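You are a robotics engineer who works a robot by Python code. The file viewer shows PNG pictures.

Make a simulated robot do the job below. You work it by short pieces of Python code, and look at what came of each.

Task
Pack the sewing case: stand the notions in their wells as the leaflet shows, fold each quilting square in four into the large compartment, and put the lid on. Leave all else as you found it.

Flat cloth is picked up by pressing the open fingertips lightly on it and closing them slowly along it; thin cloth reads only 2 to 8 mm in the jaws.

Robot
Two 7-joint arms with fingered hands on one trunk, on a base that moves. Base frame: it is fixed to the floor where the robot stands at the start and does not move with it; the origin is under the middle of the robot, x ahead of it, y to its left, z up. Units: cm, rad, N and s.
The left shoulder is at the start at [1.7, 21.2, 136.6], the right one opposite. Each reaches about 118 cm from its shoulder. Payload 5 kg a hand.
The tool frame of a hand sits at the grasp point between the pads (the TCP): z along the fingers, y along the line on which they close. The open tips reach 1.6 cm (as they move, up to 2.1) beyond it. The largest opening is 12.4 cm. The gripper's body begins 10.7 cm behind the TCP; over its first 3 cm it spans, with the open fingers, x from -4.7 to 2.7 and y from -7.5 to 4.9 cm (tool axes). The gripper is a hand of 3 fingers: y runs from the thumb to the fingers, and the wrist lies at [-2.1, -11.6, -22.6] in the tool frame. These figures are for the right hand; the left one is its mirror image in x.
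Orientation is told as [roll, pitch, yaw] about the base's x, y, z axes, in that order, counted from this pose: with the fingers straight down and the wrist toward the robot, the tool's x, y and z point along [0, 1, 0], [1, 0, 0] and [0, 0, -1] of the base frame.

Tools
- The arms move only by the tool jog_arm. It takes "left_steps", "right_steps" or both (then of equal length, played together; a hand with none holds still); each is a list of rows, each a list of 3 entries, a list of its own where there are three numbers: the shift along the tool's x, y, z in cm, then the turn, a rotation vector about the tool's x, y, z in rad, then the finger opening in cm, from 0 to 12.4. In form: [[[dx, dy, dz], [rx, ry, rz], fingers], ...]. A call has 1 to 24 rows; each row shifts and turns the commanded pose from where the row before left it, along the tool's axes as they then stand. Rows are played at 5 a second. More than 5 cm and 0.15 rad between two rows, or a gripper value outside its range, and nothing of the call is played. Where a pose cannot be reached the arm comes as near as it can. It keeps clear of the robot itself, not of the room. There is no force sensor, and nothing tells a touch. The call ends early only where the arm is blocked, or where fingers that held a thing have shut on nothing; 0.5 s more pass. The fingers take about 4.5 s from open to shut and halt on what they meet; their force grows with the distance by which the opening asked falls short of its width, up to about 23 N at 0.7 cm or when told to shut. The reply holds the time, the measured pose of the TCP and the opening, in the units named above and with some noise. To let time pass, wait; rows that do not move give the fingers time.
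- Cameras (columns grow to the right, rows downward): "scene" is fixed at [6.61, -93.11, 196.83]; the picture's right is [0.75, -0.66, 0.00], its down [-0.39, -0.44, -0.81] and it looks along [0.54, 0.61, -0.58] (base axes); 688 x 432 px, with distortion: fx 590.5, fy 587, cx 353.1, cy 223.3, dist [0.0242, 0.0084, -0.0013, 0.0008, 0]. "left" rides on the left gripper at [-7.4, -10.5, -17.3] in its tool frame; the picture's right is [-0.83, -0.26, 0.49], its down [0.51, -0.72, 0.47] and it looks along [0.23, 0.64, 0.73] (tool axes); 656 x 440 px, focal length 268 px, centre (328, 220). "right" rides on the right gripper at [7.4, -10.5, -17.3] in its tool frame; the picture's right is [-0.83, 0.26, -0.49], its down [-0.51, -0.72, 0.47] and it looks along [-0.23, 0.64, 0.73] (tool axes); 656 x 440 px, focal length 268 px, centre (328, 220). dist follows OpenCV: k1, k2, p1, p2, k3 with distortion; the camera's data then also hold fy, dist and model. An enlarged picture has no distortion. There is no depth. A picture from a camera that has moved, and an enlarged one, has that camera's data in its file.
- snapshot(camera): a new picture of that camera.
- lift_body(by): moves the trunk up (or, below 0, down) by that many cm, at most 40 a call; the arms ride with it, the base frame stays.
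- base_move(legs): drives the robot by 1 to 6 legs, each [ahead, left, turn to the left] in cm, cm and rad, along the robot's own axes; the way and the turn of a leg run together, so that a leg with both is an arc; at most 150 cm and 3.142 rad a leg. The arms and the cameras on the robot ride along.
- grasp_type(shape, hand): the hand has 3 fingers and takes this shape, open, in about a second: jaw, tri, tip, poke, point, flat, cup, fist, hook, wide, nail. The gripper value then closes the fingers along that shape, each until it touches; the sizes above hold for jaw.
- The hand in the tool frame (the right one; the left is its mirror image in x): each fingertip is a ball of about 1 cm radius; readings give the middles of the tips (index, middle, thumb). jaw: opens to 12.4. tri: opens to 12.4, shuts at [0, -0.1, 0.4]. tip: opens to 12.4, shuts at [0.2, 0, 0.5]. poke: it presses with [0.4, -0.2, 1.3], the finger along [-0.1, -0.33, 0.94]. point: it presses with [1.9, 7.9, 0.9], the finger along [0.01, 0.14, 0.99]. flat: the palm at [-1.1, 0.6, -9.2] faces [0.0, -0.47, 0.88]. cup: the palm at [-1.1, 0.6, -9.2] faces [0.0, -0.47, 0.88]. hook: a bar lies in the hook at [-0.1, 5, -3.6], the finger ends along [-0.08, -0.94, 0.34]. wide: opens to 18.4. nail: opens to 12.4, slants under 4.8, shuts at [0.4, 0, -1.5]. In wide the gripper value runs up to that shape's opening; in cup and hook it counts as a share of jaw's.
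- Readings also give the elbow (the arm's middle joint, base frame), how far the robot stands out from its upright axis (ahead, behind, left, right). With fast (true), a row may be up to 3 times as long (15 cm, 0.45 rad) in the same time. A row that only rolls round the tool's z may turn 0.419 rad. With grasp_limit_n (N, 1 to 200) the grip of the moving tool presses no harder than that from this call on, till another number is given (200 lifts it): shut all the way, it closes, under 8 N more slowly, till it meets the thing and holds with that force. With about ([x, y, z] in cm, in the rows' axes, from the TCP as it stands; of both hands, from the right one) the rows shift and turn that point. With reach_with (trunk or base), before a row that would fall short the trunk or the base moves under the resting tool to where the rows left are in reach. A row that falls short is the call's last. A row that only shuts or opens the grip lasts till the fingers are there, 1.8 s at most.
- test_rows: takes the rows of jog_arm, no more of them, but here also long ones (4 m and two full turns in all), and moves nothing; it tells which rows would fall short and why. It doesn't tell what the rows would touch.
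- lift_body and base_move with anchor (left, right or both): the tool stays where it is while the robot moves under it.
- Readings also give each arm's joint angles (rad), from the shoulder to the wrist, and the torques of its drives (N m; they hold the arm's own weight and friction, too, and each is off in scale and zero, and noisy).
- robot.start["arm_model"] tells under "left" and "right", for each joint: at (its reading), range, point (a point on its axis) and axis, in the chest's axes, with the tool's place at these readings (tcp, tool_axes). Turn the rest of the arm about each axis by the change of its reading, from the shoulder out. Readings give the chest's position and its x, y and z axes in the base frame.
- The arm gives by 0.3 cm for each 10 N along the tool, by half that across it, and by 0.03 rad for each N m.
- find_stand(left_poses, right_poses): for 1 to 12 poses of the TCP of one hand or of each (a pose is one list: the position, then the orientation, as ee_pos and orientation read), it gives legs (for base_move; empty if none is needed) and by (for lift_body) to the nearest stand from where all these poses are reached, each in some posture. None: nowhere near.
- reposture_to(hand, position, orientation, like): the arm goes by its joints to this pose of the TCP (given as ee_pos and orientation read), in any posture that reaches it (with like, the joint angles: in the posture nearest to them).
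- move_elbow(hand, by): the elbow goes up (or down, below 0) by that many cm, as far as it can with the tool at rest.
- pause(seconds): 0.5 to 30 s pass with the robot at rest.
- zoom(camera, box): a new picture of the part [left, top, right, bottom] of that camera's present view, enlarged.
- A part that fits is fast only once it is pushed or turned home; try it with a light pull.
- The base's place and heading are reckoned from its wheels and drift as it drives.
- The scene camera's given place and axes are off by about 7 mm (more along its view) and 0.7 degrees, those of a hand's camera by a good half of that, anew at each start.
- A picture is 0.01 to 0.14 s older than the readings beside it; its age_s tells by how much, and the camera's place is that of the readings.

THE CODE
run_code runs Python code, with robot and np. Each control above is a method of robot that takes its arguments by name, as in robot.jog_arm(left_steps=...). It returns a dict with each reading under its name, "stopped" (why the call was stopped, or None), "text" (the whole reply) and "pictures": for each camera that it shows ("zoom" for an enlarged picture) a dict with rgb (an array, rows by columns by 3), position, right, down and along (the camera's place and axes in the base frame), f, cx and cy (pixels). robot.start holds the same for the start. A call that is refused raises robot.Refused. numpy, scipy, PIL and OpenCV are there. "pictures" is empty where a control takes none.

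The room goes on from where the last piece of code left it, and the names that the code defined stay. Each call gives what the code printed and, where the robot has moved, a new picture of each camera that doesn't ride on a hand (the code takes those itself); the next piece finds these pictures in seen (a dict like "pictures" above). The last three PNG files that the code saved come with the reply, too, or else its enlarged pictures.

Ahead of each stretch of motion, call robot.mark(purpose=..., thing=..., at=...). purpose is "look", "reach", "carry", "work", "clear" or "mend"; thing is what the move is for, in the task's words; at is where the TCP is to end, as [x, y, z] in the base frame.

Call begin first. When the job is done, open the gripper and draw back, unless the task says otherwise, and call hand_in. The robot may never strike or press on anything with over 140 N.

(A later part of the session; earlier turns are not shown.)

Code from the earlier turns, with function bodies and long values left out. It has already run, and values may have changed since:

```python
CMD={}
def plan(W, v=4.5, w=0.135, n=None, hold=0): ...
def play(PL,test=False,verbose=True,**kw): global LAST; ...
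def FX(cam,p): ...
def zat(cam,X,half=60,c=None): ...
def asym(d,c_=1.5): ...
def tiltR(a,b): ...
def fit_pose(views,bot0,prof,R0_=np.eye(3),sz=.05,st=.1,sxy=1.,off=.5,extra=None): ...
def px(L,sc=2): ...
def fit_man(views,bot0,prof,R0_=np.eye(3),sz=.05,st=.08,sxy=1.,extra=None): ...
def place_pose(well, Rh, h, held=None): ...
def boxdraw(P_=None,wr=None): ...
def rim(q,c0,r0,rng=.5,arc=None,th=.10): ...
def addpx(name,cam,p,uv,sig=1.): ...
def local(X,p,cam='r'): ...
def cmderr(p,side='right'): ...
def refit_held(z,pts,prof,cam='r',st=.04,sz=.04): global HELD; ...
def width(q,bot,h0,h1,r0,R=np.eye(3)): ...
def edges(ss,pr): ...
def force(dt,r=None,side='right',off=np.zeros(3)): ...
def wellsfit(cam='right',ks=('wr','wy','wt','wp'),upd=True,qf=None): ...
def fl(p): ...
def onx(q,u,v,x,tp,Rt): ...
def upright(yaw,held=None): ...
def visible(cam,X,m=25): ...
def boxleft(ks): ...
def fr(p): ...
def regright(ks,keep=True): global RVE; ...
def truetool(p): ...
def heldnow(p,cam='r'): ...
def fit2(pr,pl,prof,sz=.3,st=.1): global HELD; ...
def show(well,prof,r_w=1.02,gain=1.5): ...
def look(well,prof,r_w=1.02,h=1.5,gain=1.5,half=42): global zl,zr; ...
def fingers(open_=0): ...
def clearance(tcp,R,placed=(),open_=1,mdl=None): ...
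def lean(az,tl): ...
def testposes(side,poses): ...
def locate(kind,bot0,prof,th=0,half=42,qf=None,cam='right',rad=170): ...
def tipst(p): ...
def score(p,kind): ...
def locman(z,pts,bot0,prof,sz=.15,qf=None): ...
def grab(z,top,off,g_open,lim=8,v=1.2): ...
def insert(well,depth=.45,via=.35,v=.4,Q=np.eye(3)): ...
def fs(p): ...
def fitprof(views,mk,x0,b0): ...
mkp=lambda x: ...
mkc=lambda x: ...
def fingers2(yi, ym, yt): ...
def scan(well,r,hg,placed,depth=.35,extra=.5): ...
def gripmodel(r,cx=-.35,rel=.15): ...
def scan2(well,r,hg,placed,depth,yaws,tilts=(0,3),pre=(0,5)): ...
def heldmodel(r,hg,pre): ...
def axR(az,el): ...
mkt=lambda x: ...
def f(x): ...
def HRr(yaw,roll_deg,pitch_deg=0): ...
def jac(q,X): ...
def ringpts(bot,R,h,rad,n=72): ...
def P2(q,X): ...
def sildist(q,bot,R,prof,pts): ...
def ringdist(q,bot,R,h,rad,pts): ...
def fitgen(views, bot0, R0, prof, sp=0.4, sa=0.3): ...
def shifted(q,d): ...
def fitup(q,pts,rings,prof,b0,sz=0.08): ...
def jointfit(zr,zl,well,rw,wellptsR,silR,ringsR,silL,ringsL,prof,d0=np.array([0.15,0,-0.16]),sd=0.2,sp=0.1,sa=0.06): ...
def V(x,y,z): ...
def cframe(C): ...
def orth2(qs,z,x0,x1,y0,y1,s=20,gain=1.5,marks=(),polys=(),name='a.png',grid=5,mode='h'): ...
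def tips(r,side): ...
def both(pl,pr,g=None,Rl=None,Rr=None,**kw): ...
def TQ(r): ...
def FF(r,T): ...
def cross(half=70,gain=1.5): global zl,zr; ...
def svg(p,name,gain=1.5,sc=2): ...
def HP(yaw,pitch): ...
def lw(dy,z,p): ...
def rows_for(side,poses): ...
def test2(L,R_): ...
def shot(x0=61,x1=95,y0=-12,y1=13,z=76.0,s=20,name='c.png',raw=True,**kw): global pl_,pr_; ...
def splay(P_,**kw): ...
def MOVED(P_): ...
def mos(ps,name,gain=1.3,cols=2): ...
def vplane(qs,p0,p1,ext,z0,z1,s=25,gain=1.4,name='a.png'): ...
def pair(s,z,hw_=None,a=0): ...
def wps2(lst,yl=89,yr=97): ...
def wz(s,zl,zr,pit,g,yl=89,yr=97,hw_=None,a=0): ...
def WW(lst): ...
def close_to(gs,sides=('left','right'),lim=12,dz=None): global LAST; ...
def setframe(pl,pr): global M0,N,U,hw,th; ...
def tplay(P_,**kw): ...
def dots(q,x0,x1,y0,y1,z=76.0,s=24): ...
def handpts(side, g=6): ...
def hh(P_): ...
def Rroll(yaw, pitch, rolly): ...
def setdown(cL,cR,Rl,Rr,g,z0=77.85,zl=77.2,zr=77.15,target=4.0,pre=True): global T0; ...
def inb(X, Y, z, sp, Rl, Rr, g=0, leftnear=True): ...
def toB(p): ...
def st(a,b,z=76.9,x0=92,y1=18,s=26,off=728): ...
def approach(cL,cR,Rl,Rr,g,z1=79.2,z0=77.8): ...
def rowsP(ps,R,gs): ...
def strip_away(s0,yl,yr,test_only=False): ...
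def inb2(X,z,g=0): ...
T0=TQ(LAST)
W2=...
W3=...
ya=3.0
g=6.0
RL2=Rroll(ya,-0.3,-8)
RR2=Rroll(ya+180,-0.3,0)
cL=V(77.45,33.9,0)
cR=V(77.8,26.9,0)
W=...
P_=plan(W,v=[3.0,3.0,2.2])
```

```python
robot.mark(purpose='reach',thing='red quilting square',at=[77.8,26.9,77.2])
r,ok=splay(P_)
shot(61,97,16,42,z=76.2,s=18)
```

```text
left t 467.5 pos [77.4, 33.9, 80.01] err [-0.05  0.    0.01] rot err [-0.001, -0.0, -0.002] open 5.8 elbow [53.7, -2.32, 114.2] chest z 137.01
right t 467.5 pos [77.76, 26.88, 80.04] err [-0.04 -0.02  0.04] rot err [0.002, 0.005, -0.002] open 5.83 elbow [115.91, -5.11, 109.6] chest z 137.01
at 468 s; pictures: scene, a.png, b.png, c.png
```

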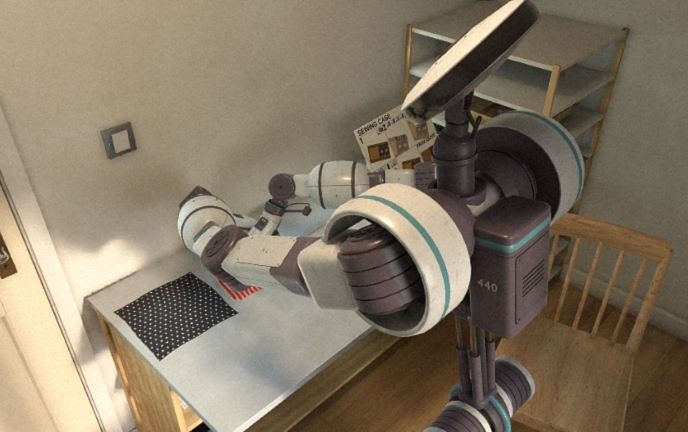

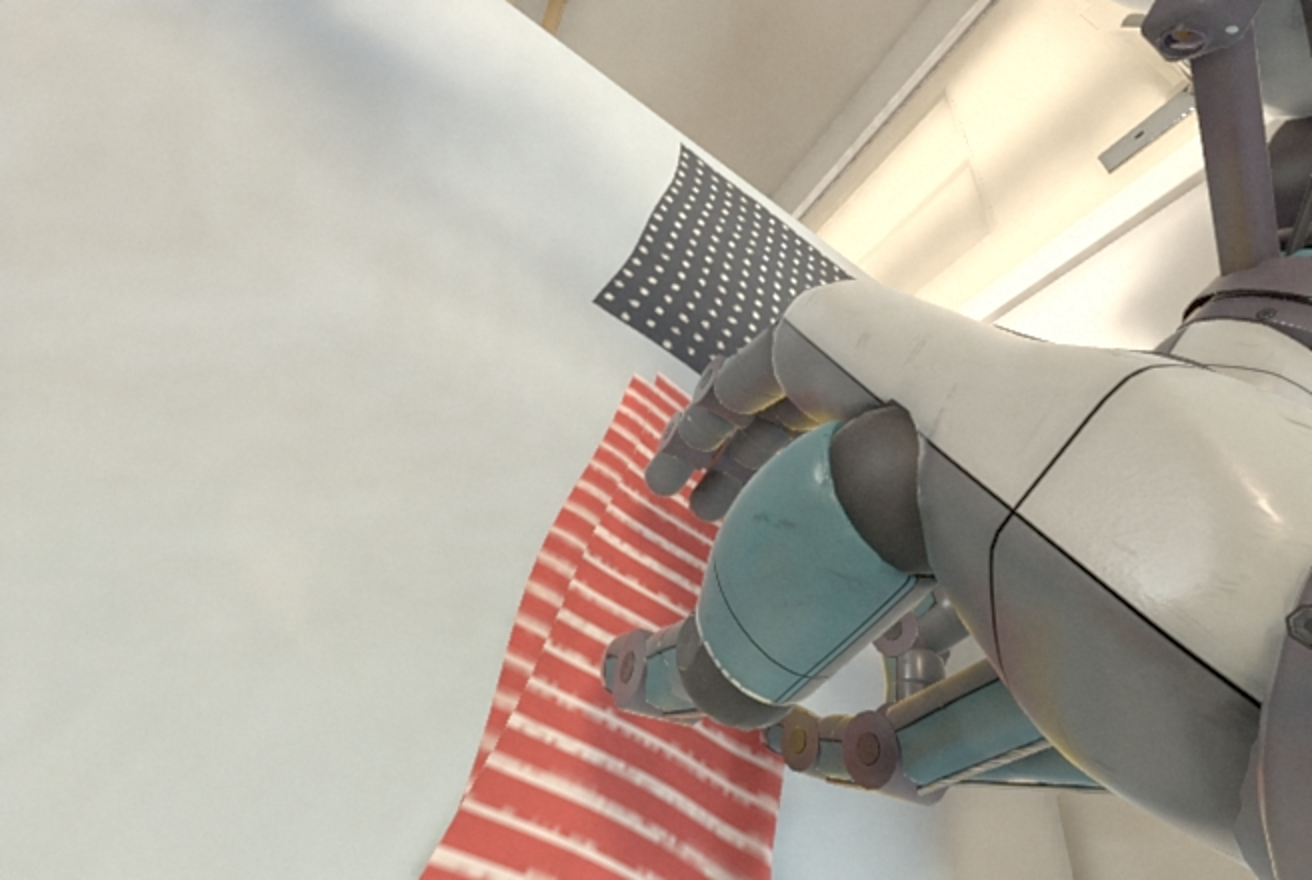

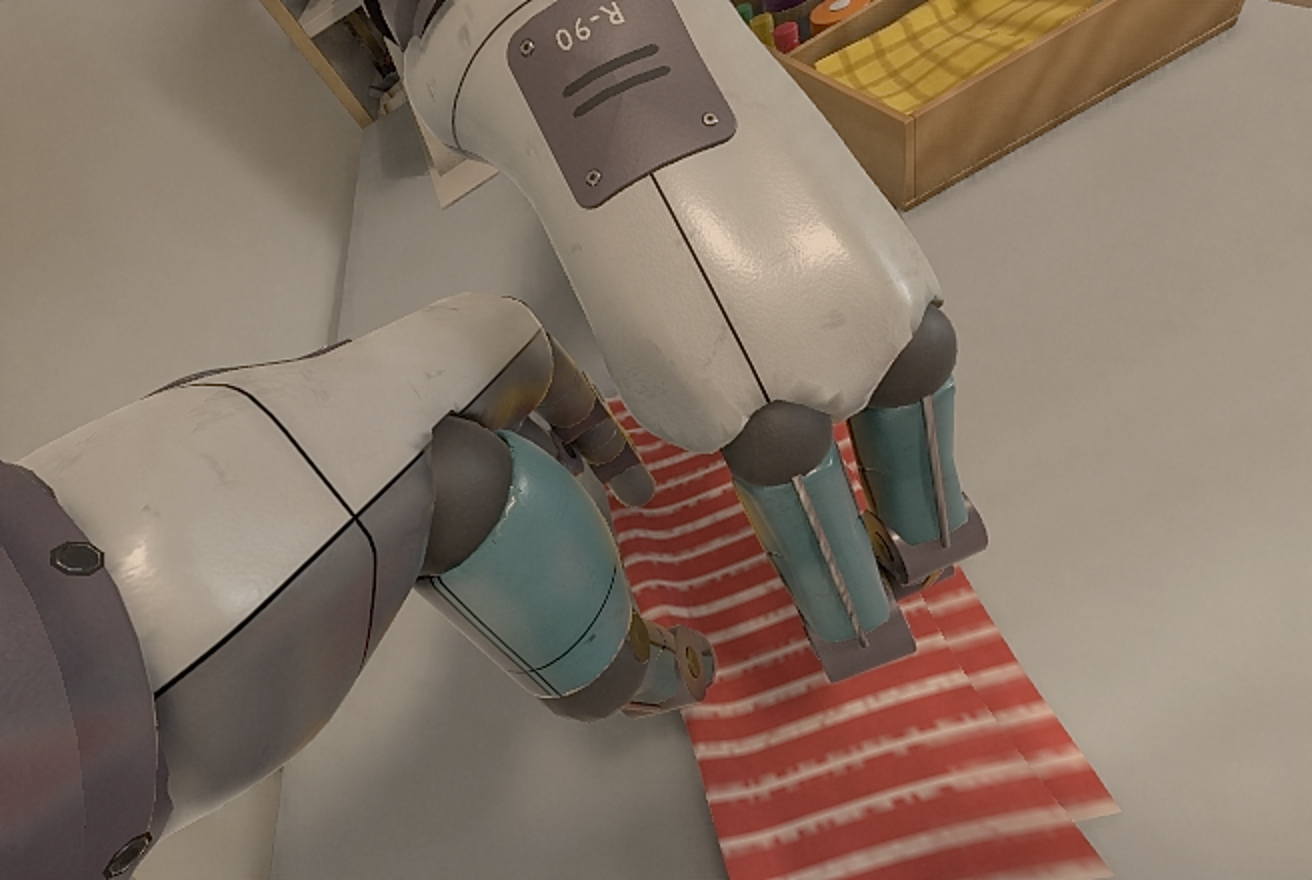

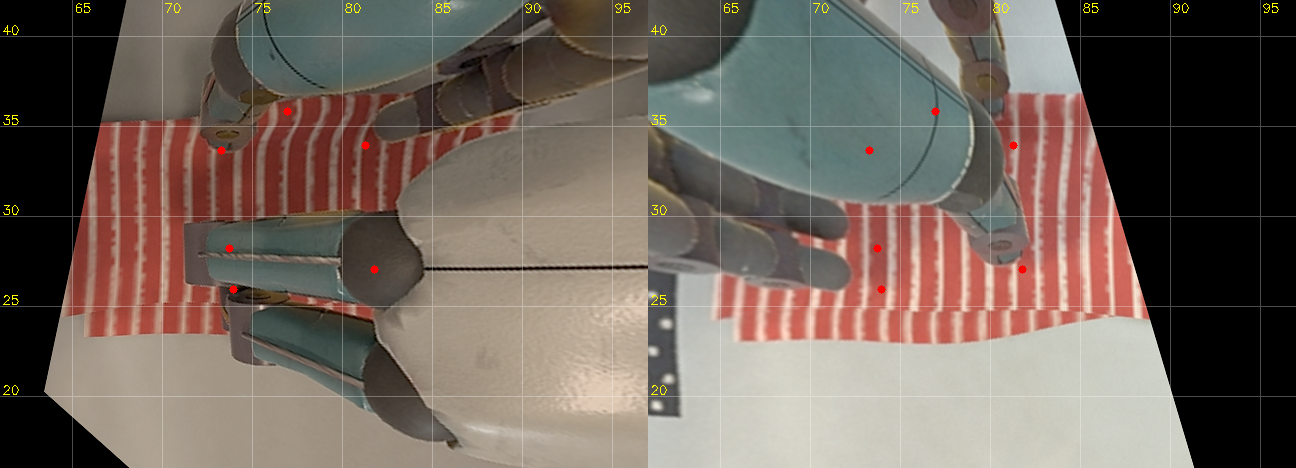

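```python
cL=V(77.15,34.3,0); cR=V(77.45,27.05,0)
r,F=setdown(cL,cR,RL2,RR2,g,zl=77.2,zr=77.2,pre=True)
shot(61,97,16,42,z=76.2,s=18,raw=False)
```

```text
left t 468.7 pos [77.12, 34.29, 77.83] err [-0.03 -0.01 -0.02] rot err [-0.0, 0.002, 0.0] open 5.83 elbow [56.48, -1.91, 114.7] chest z 137.01
right t 468.7 pos [77.47, 27.05, 77.85] err [0.02 0.   0.  ] rot err [0.002, 0.005, -0.004] open 5.83 elbow [114.88, -5.19, 108.8] chest z 137.01
left t 469.5 pos [77.13, 34.28, 77.43] err [-0.02 -0.02  0.23] rot err [0.002, -0.001, 0.0] open 5.83 elbow [57.6, -1.71, 115.07] chest z 137.01
right t 469.5 pos [77.44, 27.06, 77.47] err [-0.01  0.01  0.27] rot err [0.003, 0.009, -0.004] open 5.83 elbow [114.6, -5.28, 108.59] chest z 137.01
{'left': array([0.1, 0.7, 5.1]), 'right': array([-0.3,  1. ,  3.3])}
[[-0.11, 3.88, 0.48], [1.19, -0.39, -5.67], [0.01, -4.12, 0.39]] [[0.75, 3.87, 0.5], [-1.6, 3.92, 0.54], [0.04, -4.02, 0.41]]
at 470 s; pictures: scene, c.png
```

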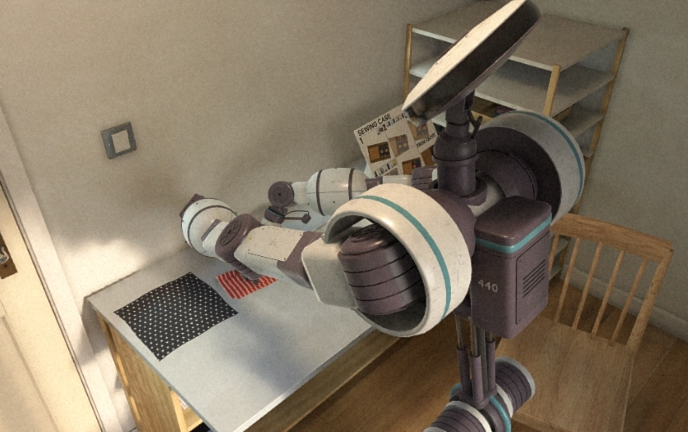

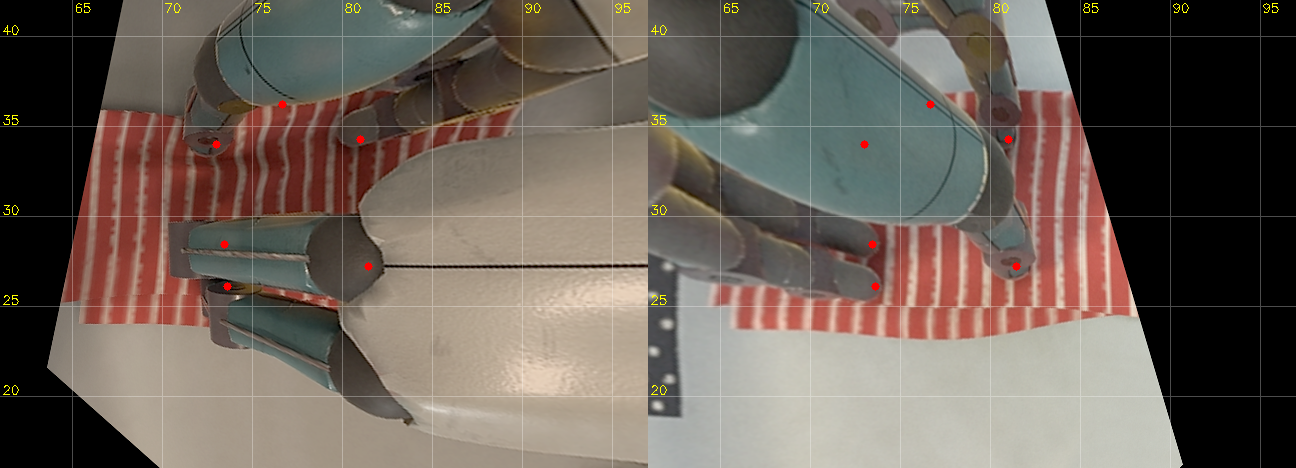

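```python
robot.mark(purpose='work',thing='red quilting square',at=[77.45,27.05,77.2])
r=close_to([5.65,5.3,4.95,4.6,4.25,3.9,3.55],dz={'left':[0.0,0.02,0.0,0.02,0.0,0.02,0.0],'right':[0.03,0.02,0.0,0.02,0,0,0]})
print(FF(r,T0))
shot(61,97,16,42,z=76.2,s=18,raw=True)
```

```text
left t 472.6 open 2.77 [[-0.15, 1.93, 0.41], [1.15, -0.44, -6.81], [-0.11, -2.07, 0.21]] [77.08, 34.34, 77.31] None
right t 472.6 open 3.15 [[0.9, 2.57, 0.56], [-1.62, 2.56, 0.5], [0.05, -2.49, 0.28]] [77.43, 27.1, 77.42] None
{'left': array([-0.5,  0.9,  1.7]), 'right': array([-0.6,  0.9,  3.5])}
at 473 s; pictures: scene, a.png, b.png, c.png
```

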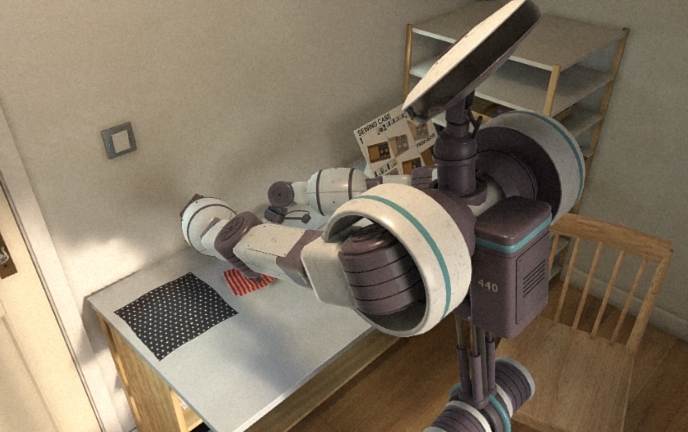

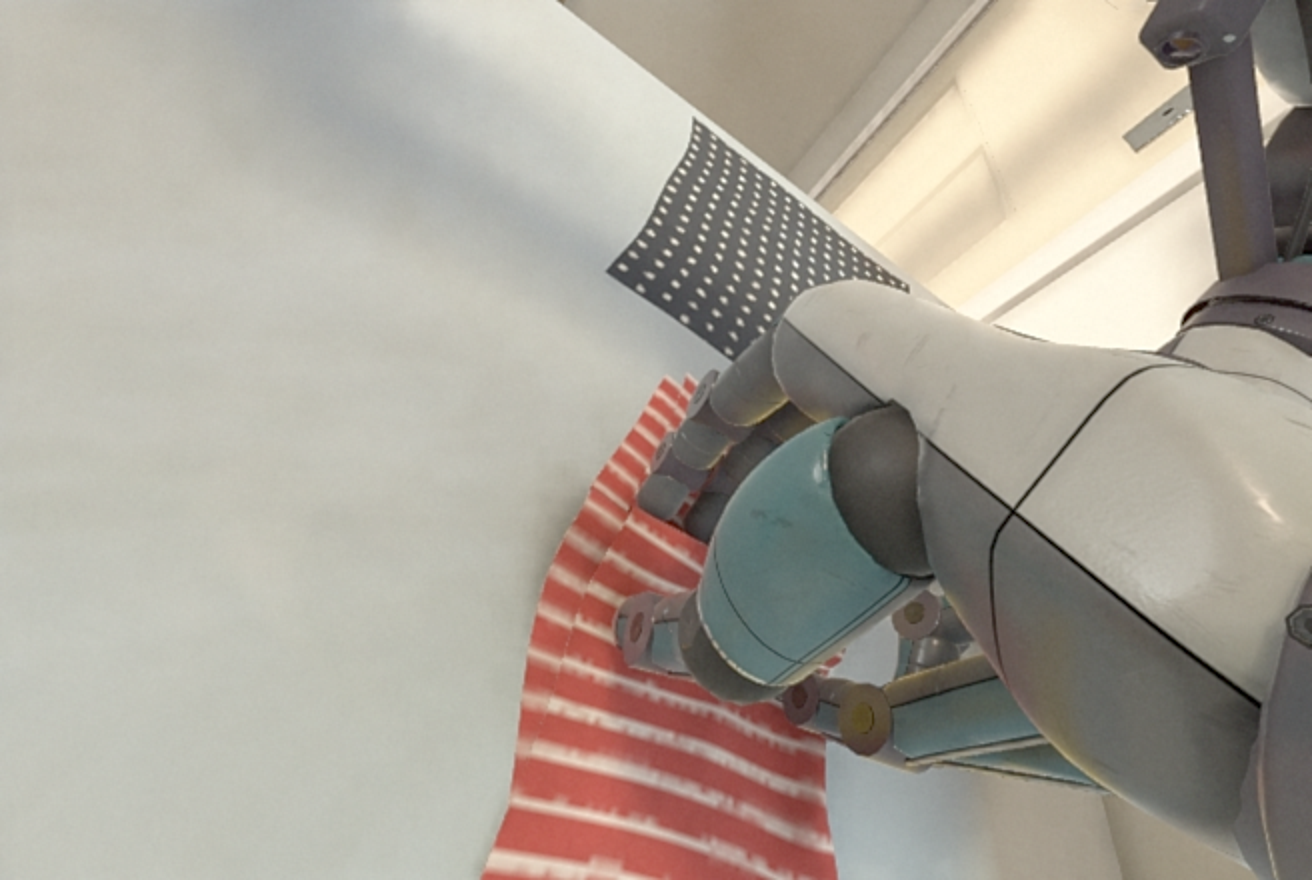

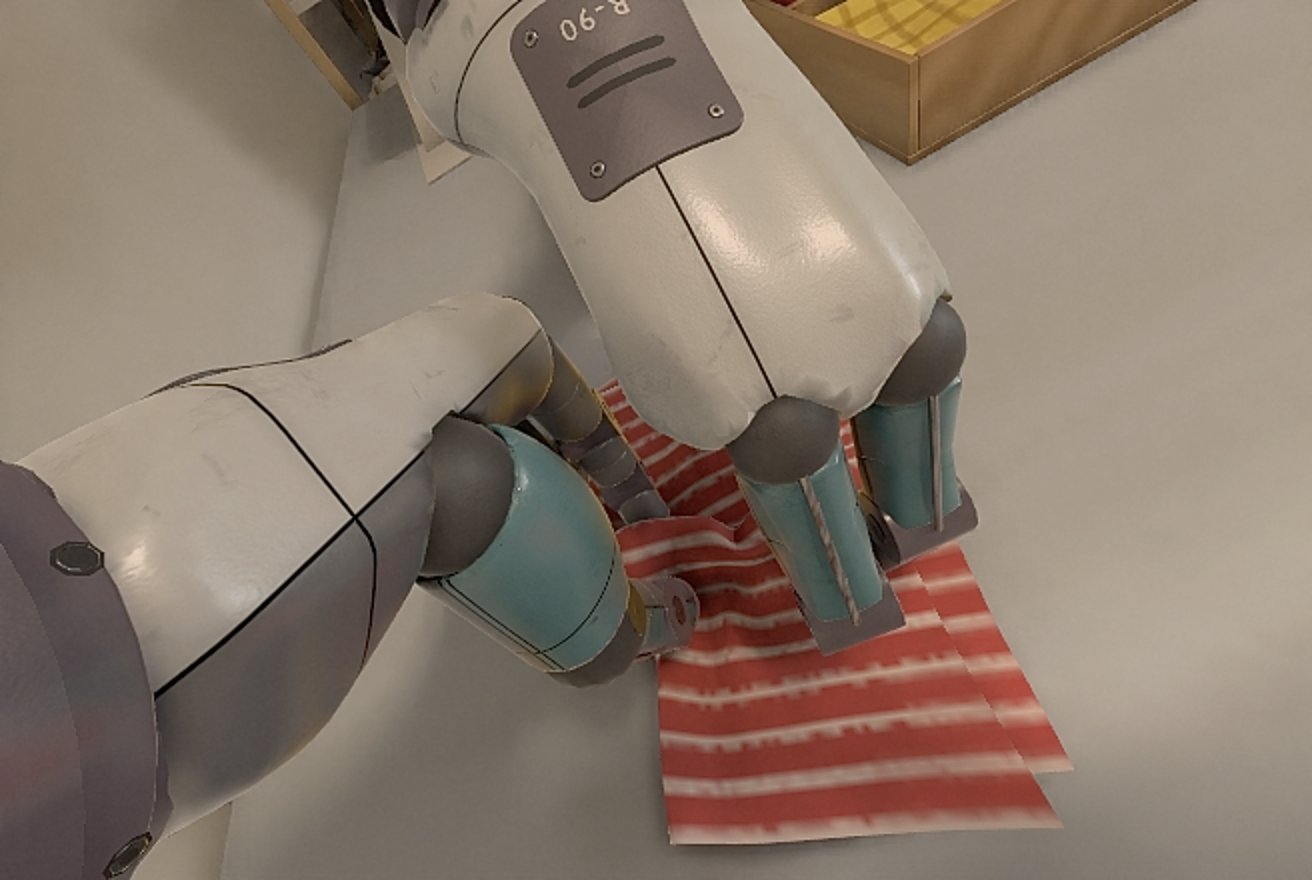

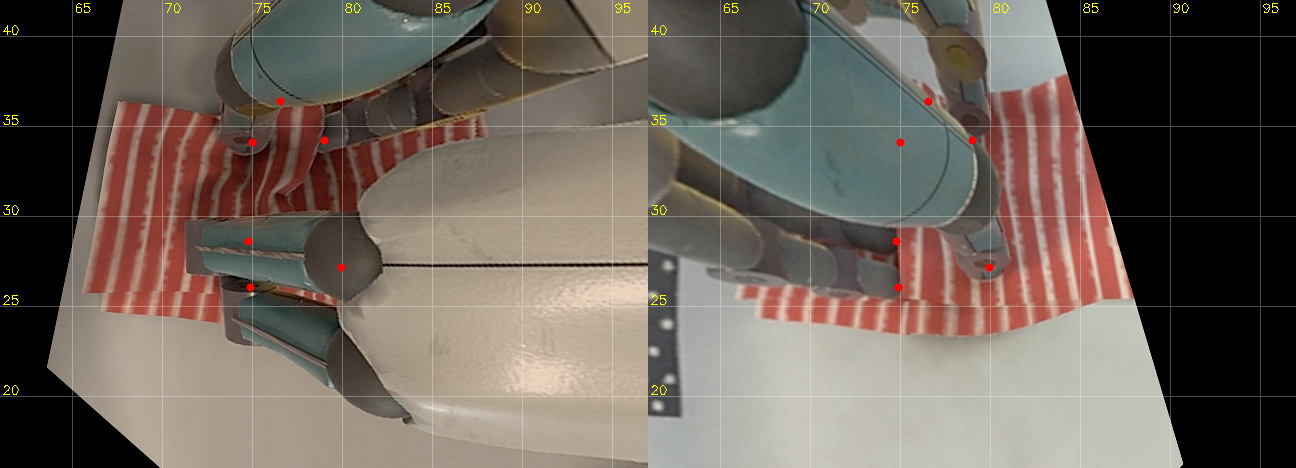

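```python
r=close_to([3.2,2.85,2.5,2.15,1.8,1.45],dz={'left':[0.03,0.03,0.02,0.0,0.0,0.0],'right':[0.02,0.03,0.03,0.02,0.02,0]})
print(FF(r,T0))
shot(61,97,16,42,z=76.2,s=18,raw=True)
```

```text
left t 475.6 open 1.57 [[-0.39, 1.1, 0.26], [1.25, -0.25, -7.06], [-0.07, -0.98, 0.13]] [77.14, 34.34, 77.19] None
right t 475.6 open 1.25 [[0.83, 1.19, 0.25], [-1.48, 1.33, 0.25], [0.15, -0.85, 0.15]] [77.41, 27.07, 77.26] None
{'left': array([0. , 0.2, 2. ]), 'right': array([-1. ,  0.4,  2.9])}
at 476 s; pictures: scene, a.png, b.png, c.png
```

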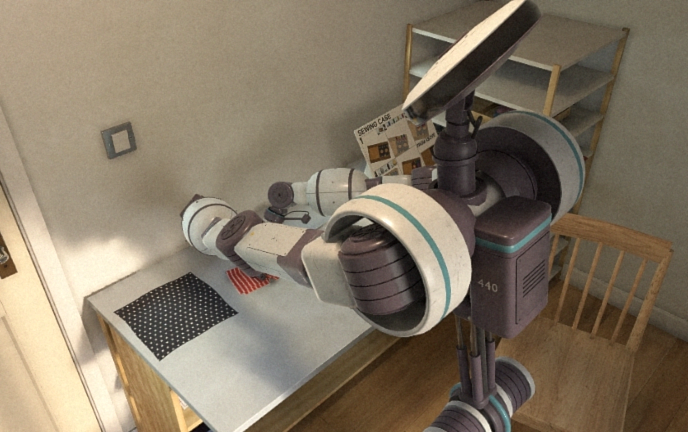

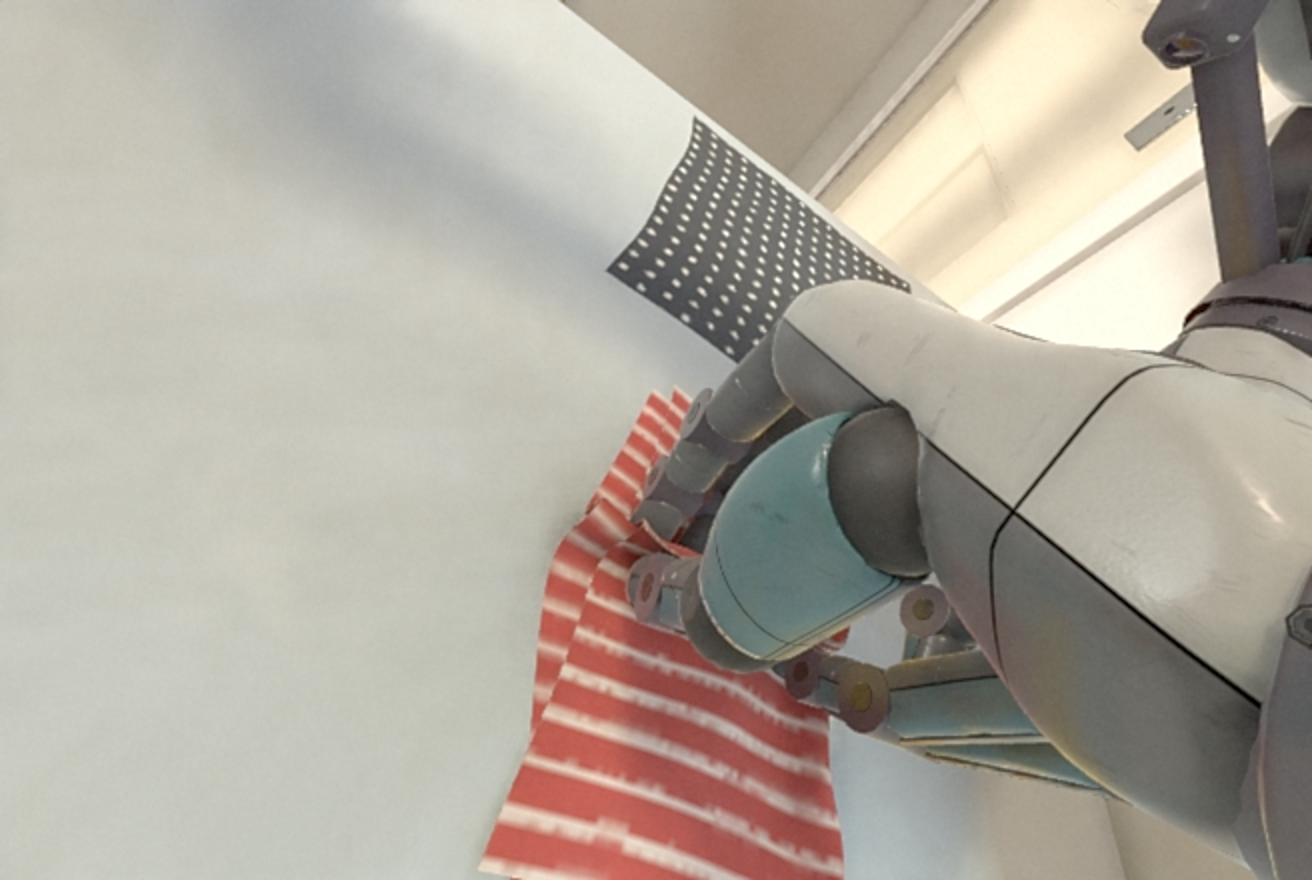

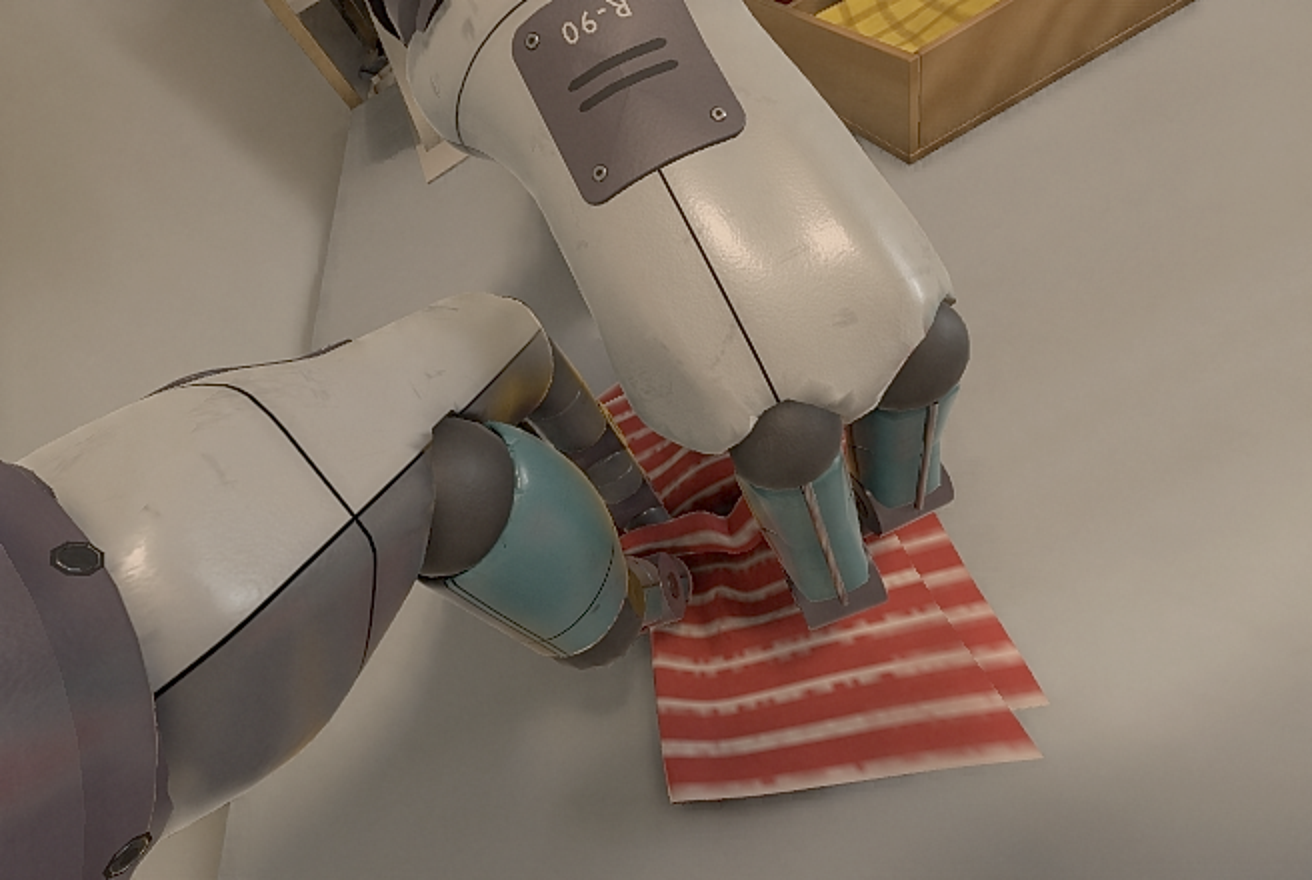

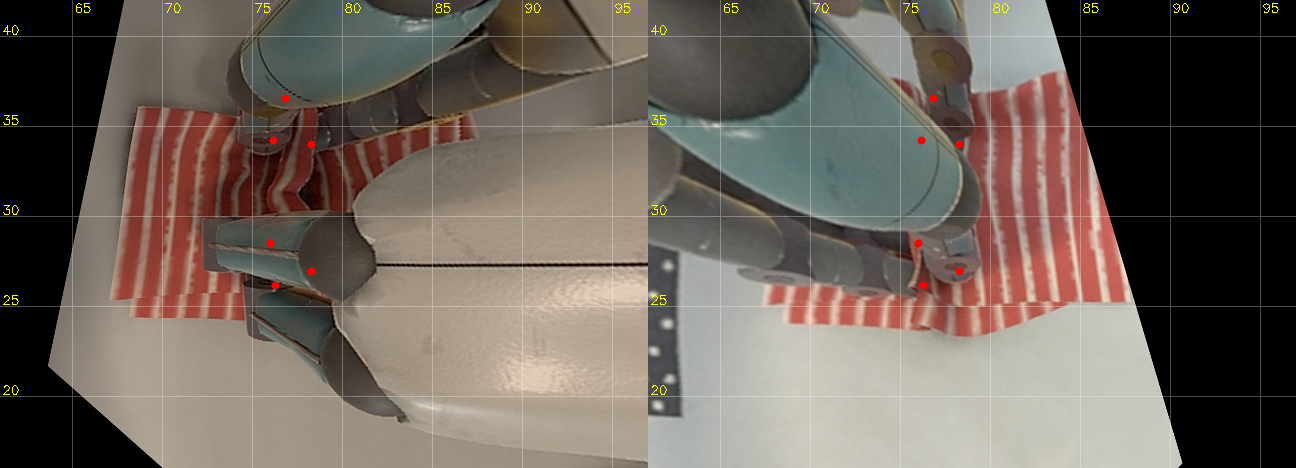

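```python
z1=zat('right',V(77.4,26,77),half=45); z2=zat('left',V(77.2,31,77.5),half=60)
svg(z1,'a.png',1.3); svg(z2,'b.png',1.5)
```

```text
at 476 s; pictures: a.png, b.png
```

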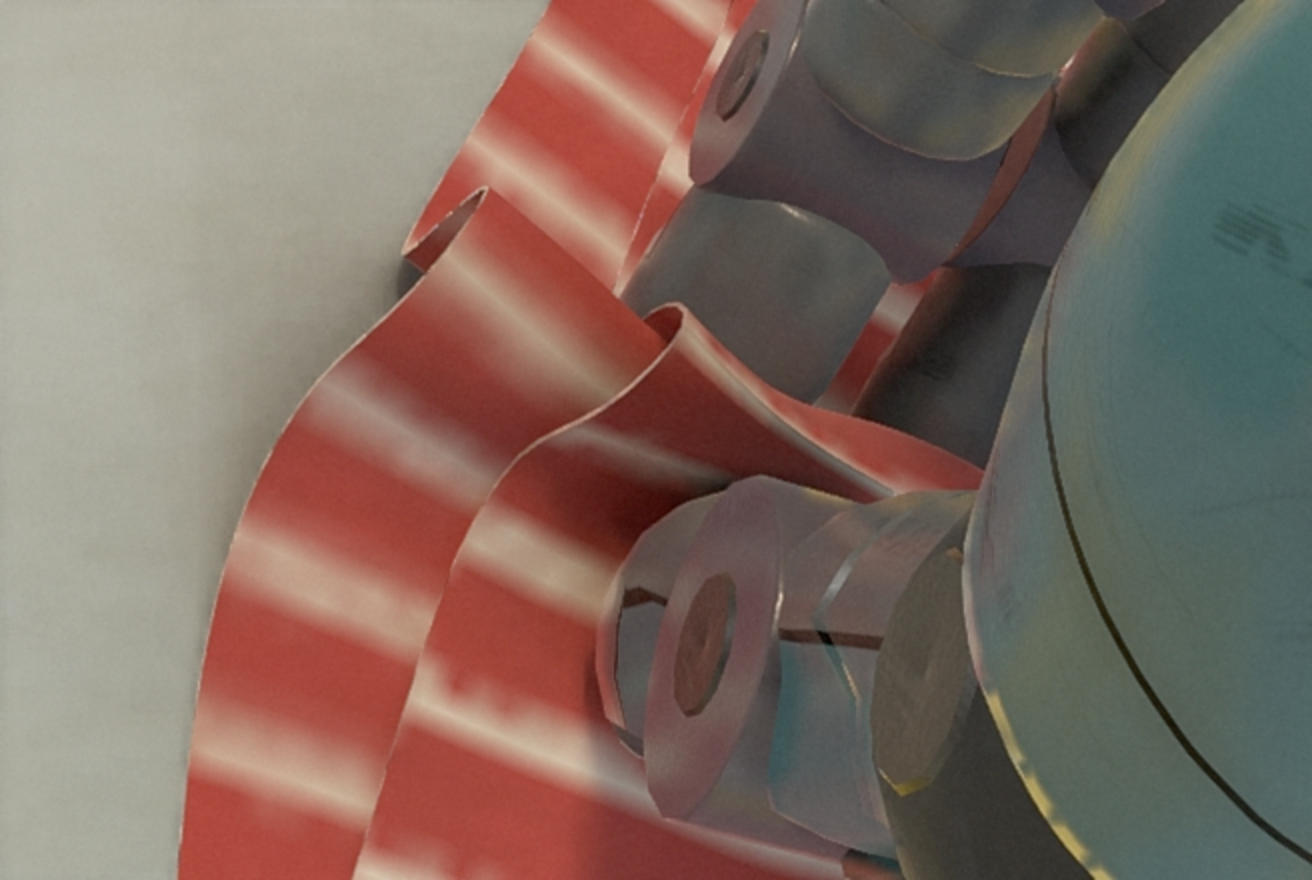

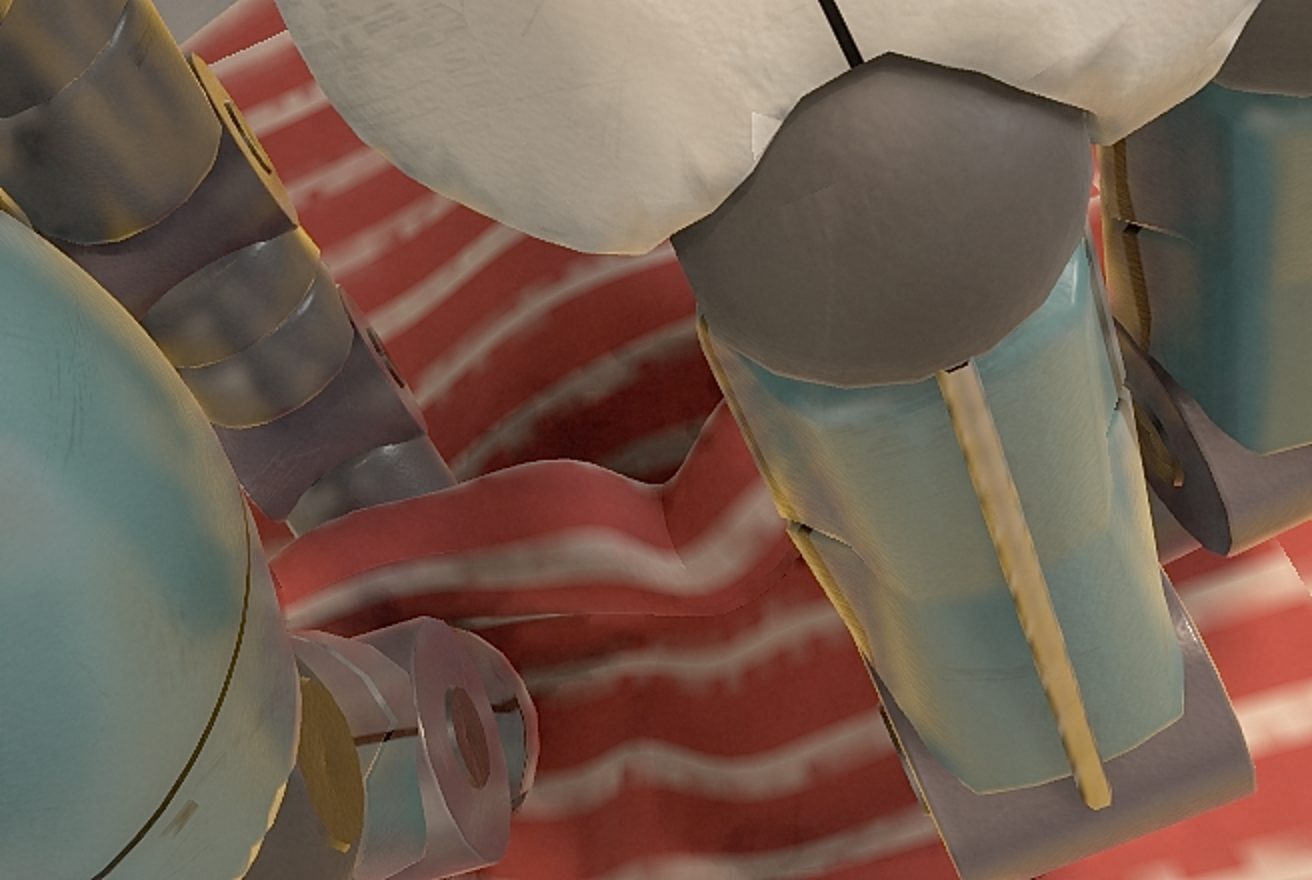

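```python
r=close_to([0,0],dz={'left':[0,0],'right':[0.03,0]})
pL=CMD['left'][0].copy(); pR=CMD['right'][0].copy()
r,ok=splay(plan({'left':[(V(pL[0],pL[1],81.3),RL2,0)],'right':[(V(pR[0],pR[1],81.3),RR2,0)]},v=1.0))
print(r['left_fingertips'],r['right_fingertips'])
shot(61,97,16,42,z=76.2,s=18,raw=True)
```

```text
left t 477.3 open 0.9 [[-0.25, 0.96, 0.41], [1.26, -0.32, -7.06], [-0.06, -1.08, 0.15]] [77.2, 34.33, 77.26] None
right t 477.3 open 0.88 [[0.84, 1.05, 0.4], [-1.53, 1.12, 0.22], [0.15, -0.96, 0.2]] [77.37, 27.06, 77.29] None
left t 479.0 pos [77.14, 34.34, 81.3] err [-0.01  0.06  0.  ] rot err [-0.0, 0.002, 0.0] open 0.62 elbow [52.49, -1.6, 115.61] chest z 136.98
right t 479.0 pos [77.44, 27.07, 81.33] err [-0.01  0.02  0.03] rot err [0.003, 0.005, -0.004] open 0.85 elbow [115.89, -4.91, 109.8] chest z 136.98
[[-0.34, 1.1, 0.43], [1.19, -0.27, -7.03], [0.05, -0.87, 0.34]] [[0.84, 1.05, 0.4], [-1.53, 1.12, 0.22], [0.02, -0.78, 0.18]]
at 479 s; pictures: scene, a.png, b.png, c.png
```

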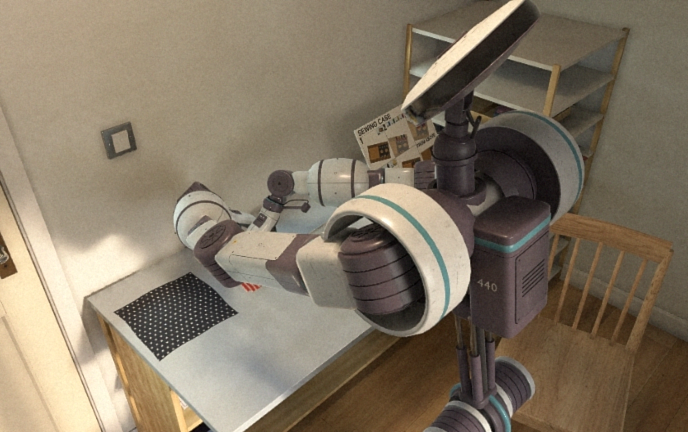

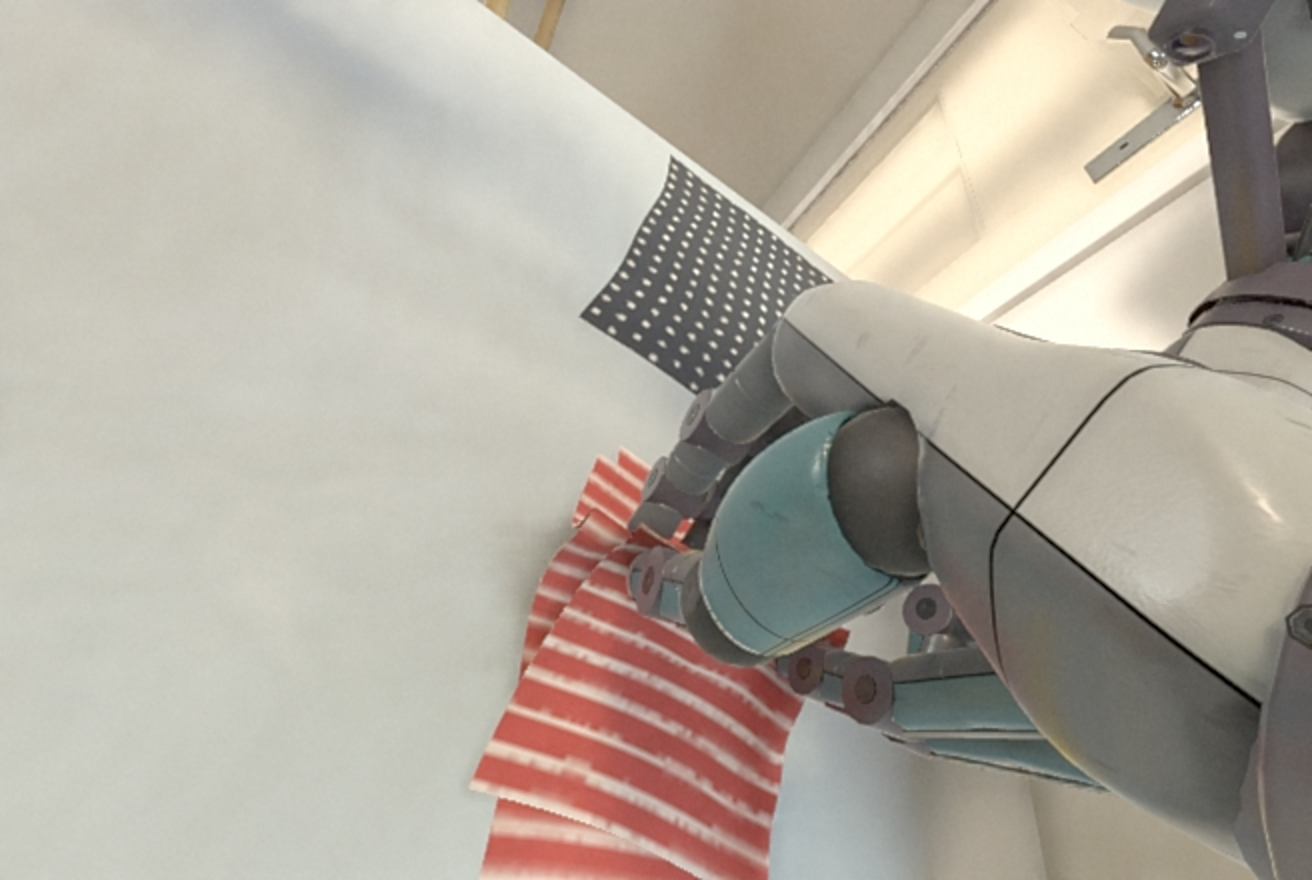

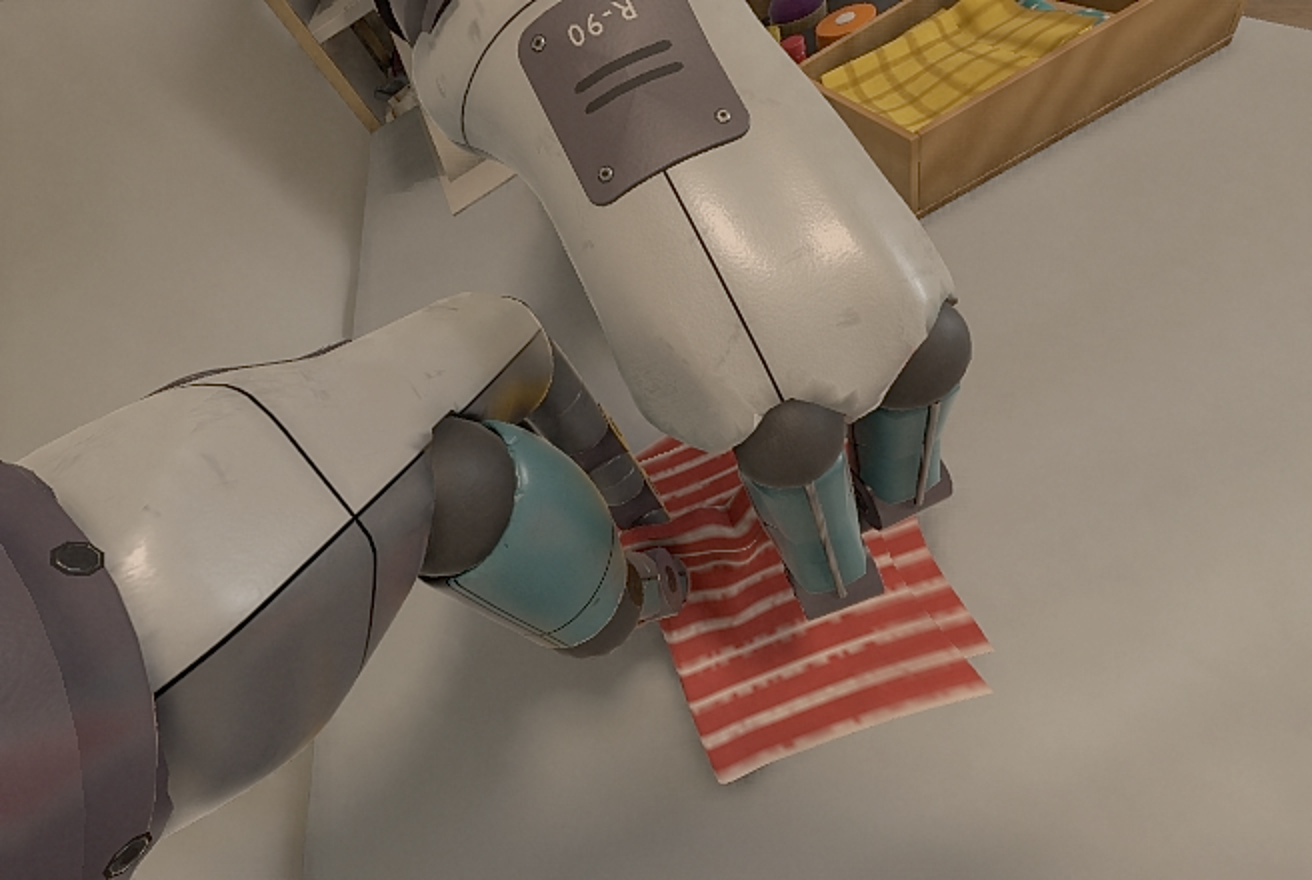

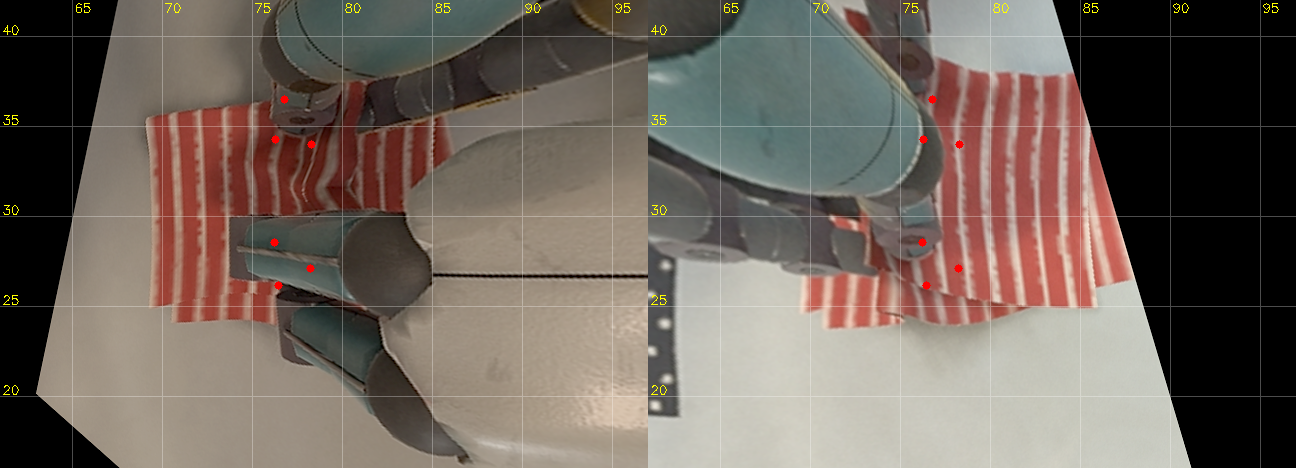

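```python
r,ok=tplay(plan({'left':[(V(pL[0],pL[1],86),RL2,0),(V(pL[0]+1,pL[1]-1,92),RL2,0)],'right':[(V(pR[0],pR[1],86),RR2,0),(V(pR[0]+1,pR[1]-1,92),RR2,0)]},v=[1.5,2.0]))
print(r['left_fingertips'],r['right_fingertips'])
c_=(CMD['left'][0]+CMD['right'][0])/2-V(0,0,7)
z1=zat('right',c_-V(0,3,0),half=100); z2=zat('left',c_,half=120); zs=zat('scene',c_,half=35)
svg(z1,'a.png',1.3); svg(z2,'b.png',1.5); svg(zs,'c.png',1.3)
```

```text
left t 481.1 pos [78.09, 33.28, 91.89] err [-0.06 -0.   -0.11] rot err [-0.003, 0.002, -0.002] open 0.62 elbow [46.51, -1.3, 118.41] chest z 136.98
right t 481.1 pos [78.46, 26.07, 91.98] err [ 0.01  0.02 -0.02] rot err [-0.0, 0.0, -0.002] open 0.85 elbow [119.5, -4.0, 113.8] chest z 136.98
[[-0.34, 1.1, 0.43], [1.19, -0.27, -7.03], [-0.11, -0.99, 0.29]] [[0.84, 1.05, 0.4], [-1.53, 1.12, 0.22], [0.02, -0.78, 0.18]]
at 481 s; pictures: scene, a.png, b.png, c.png
```

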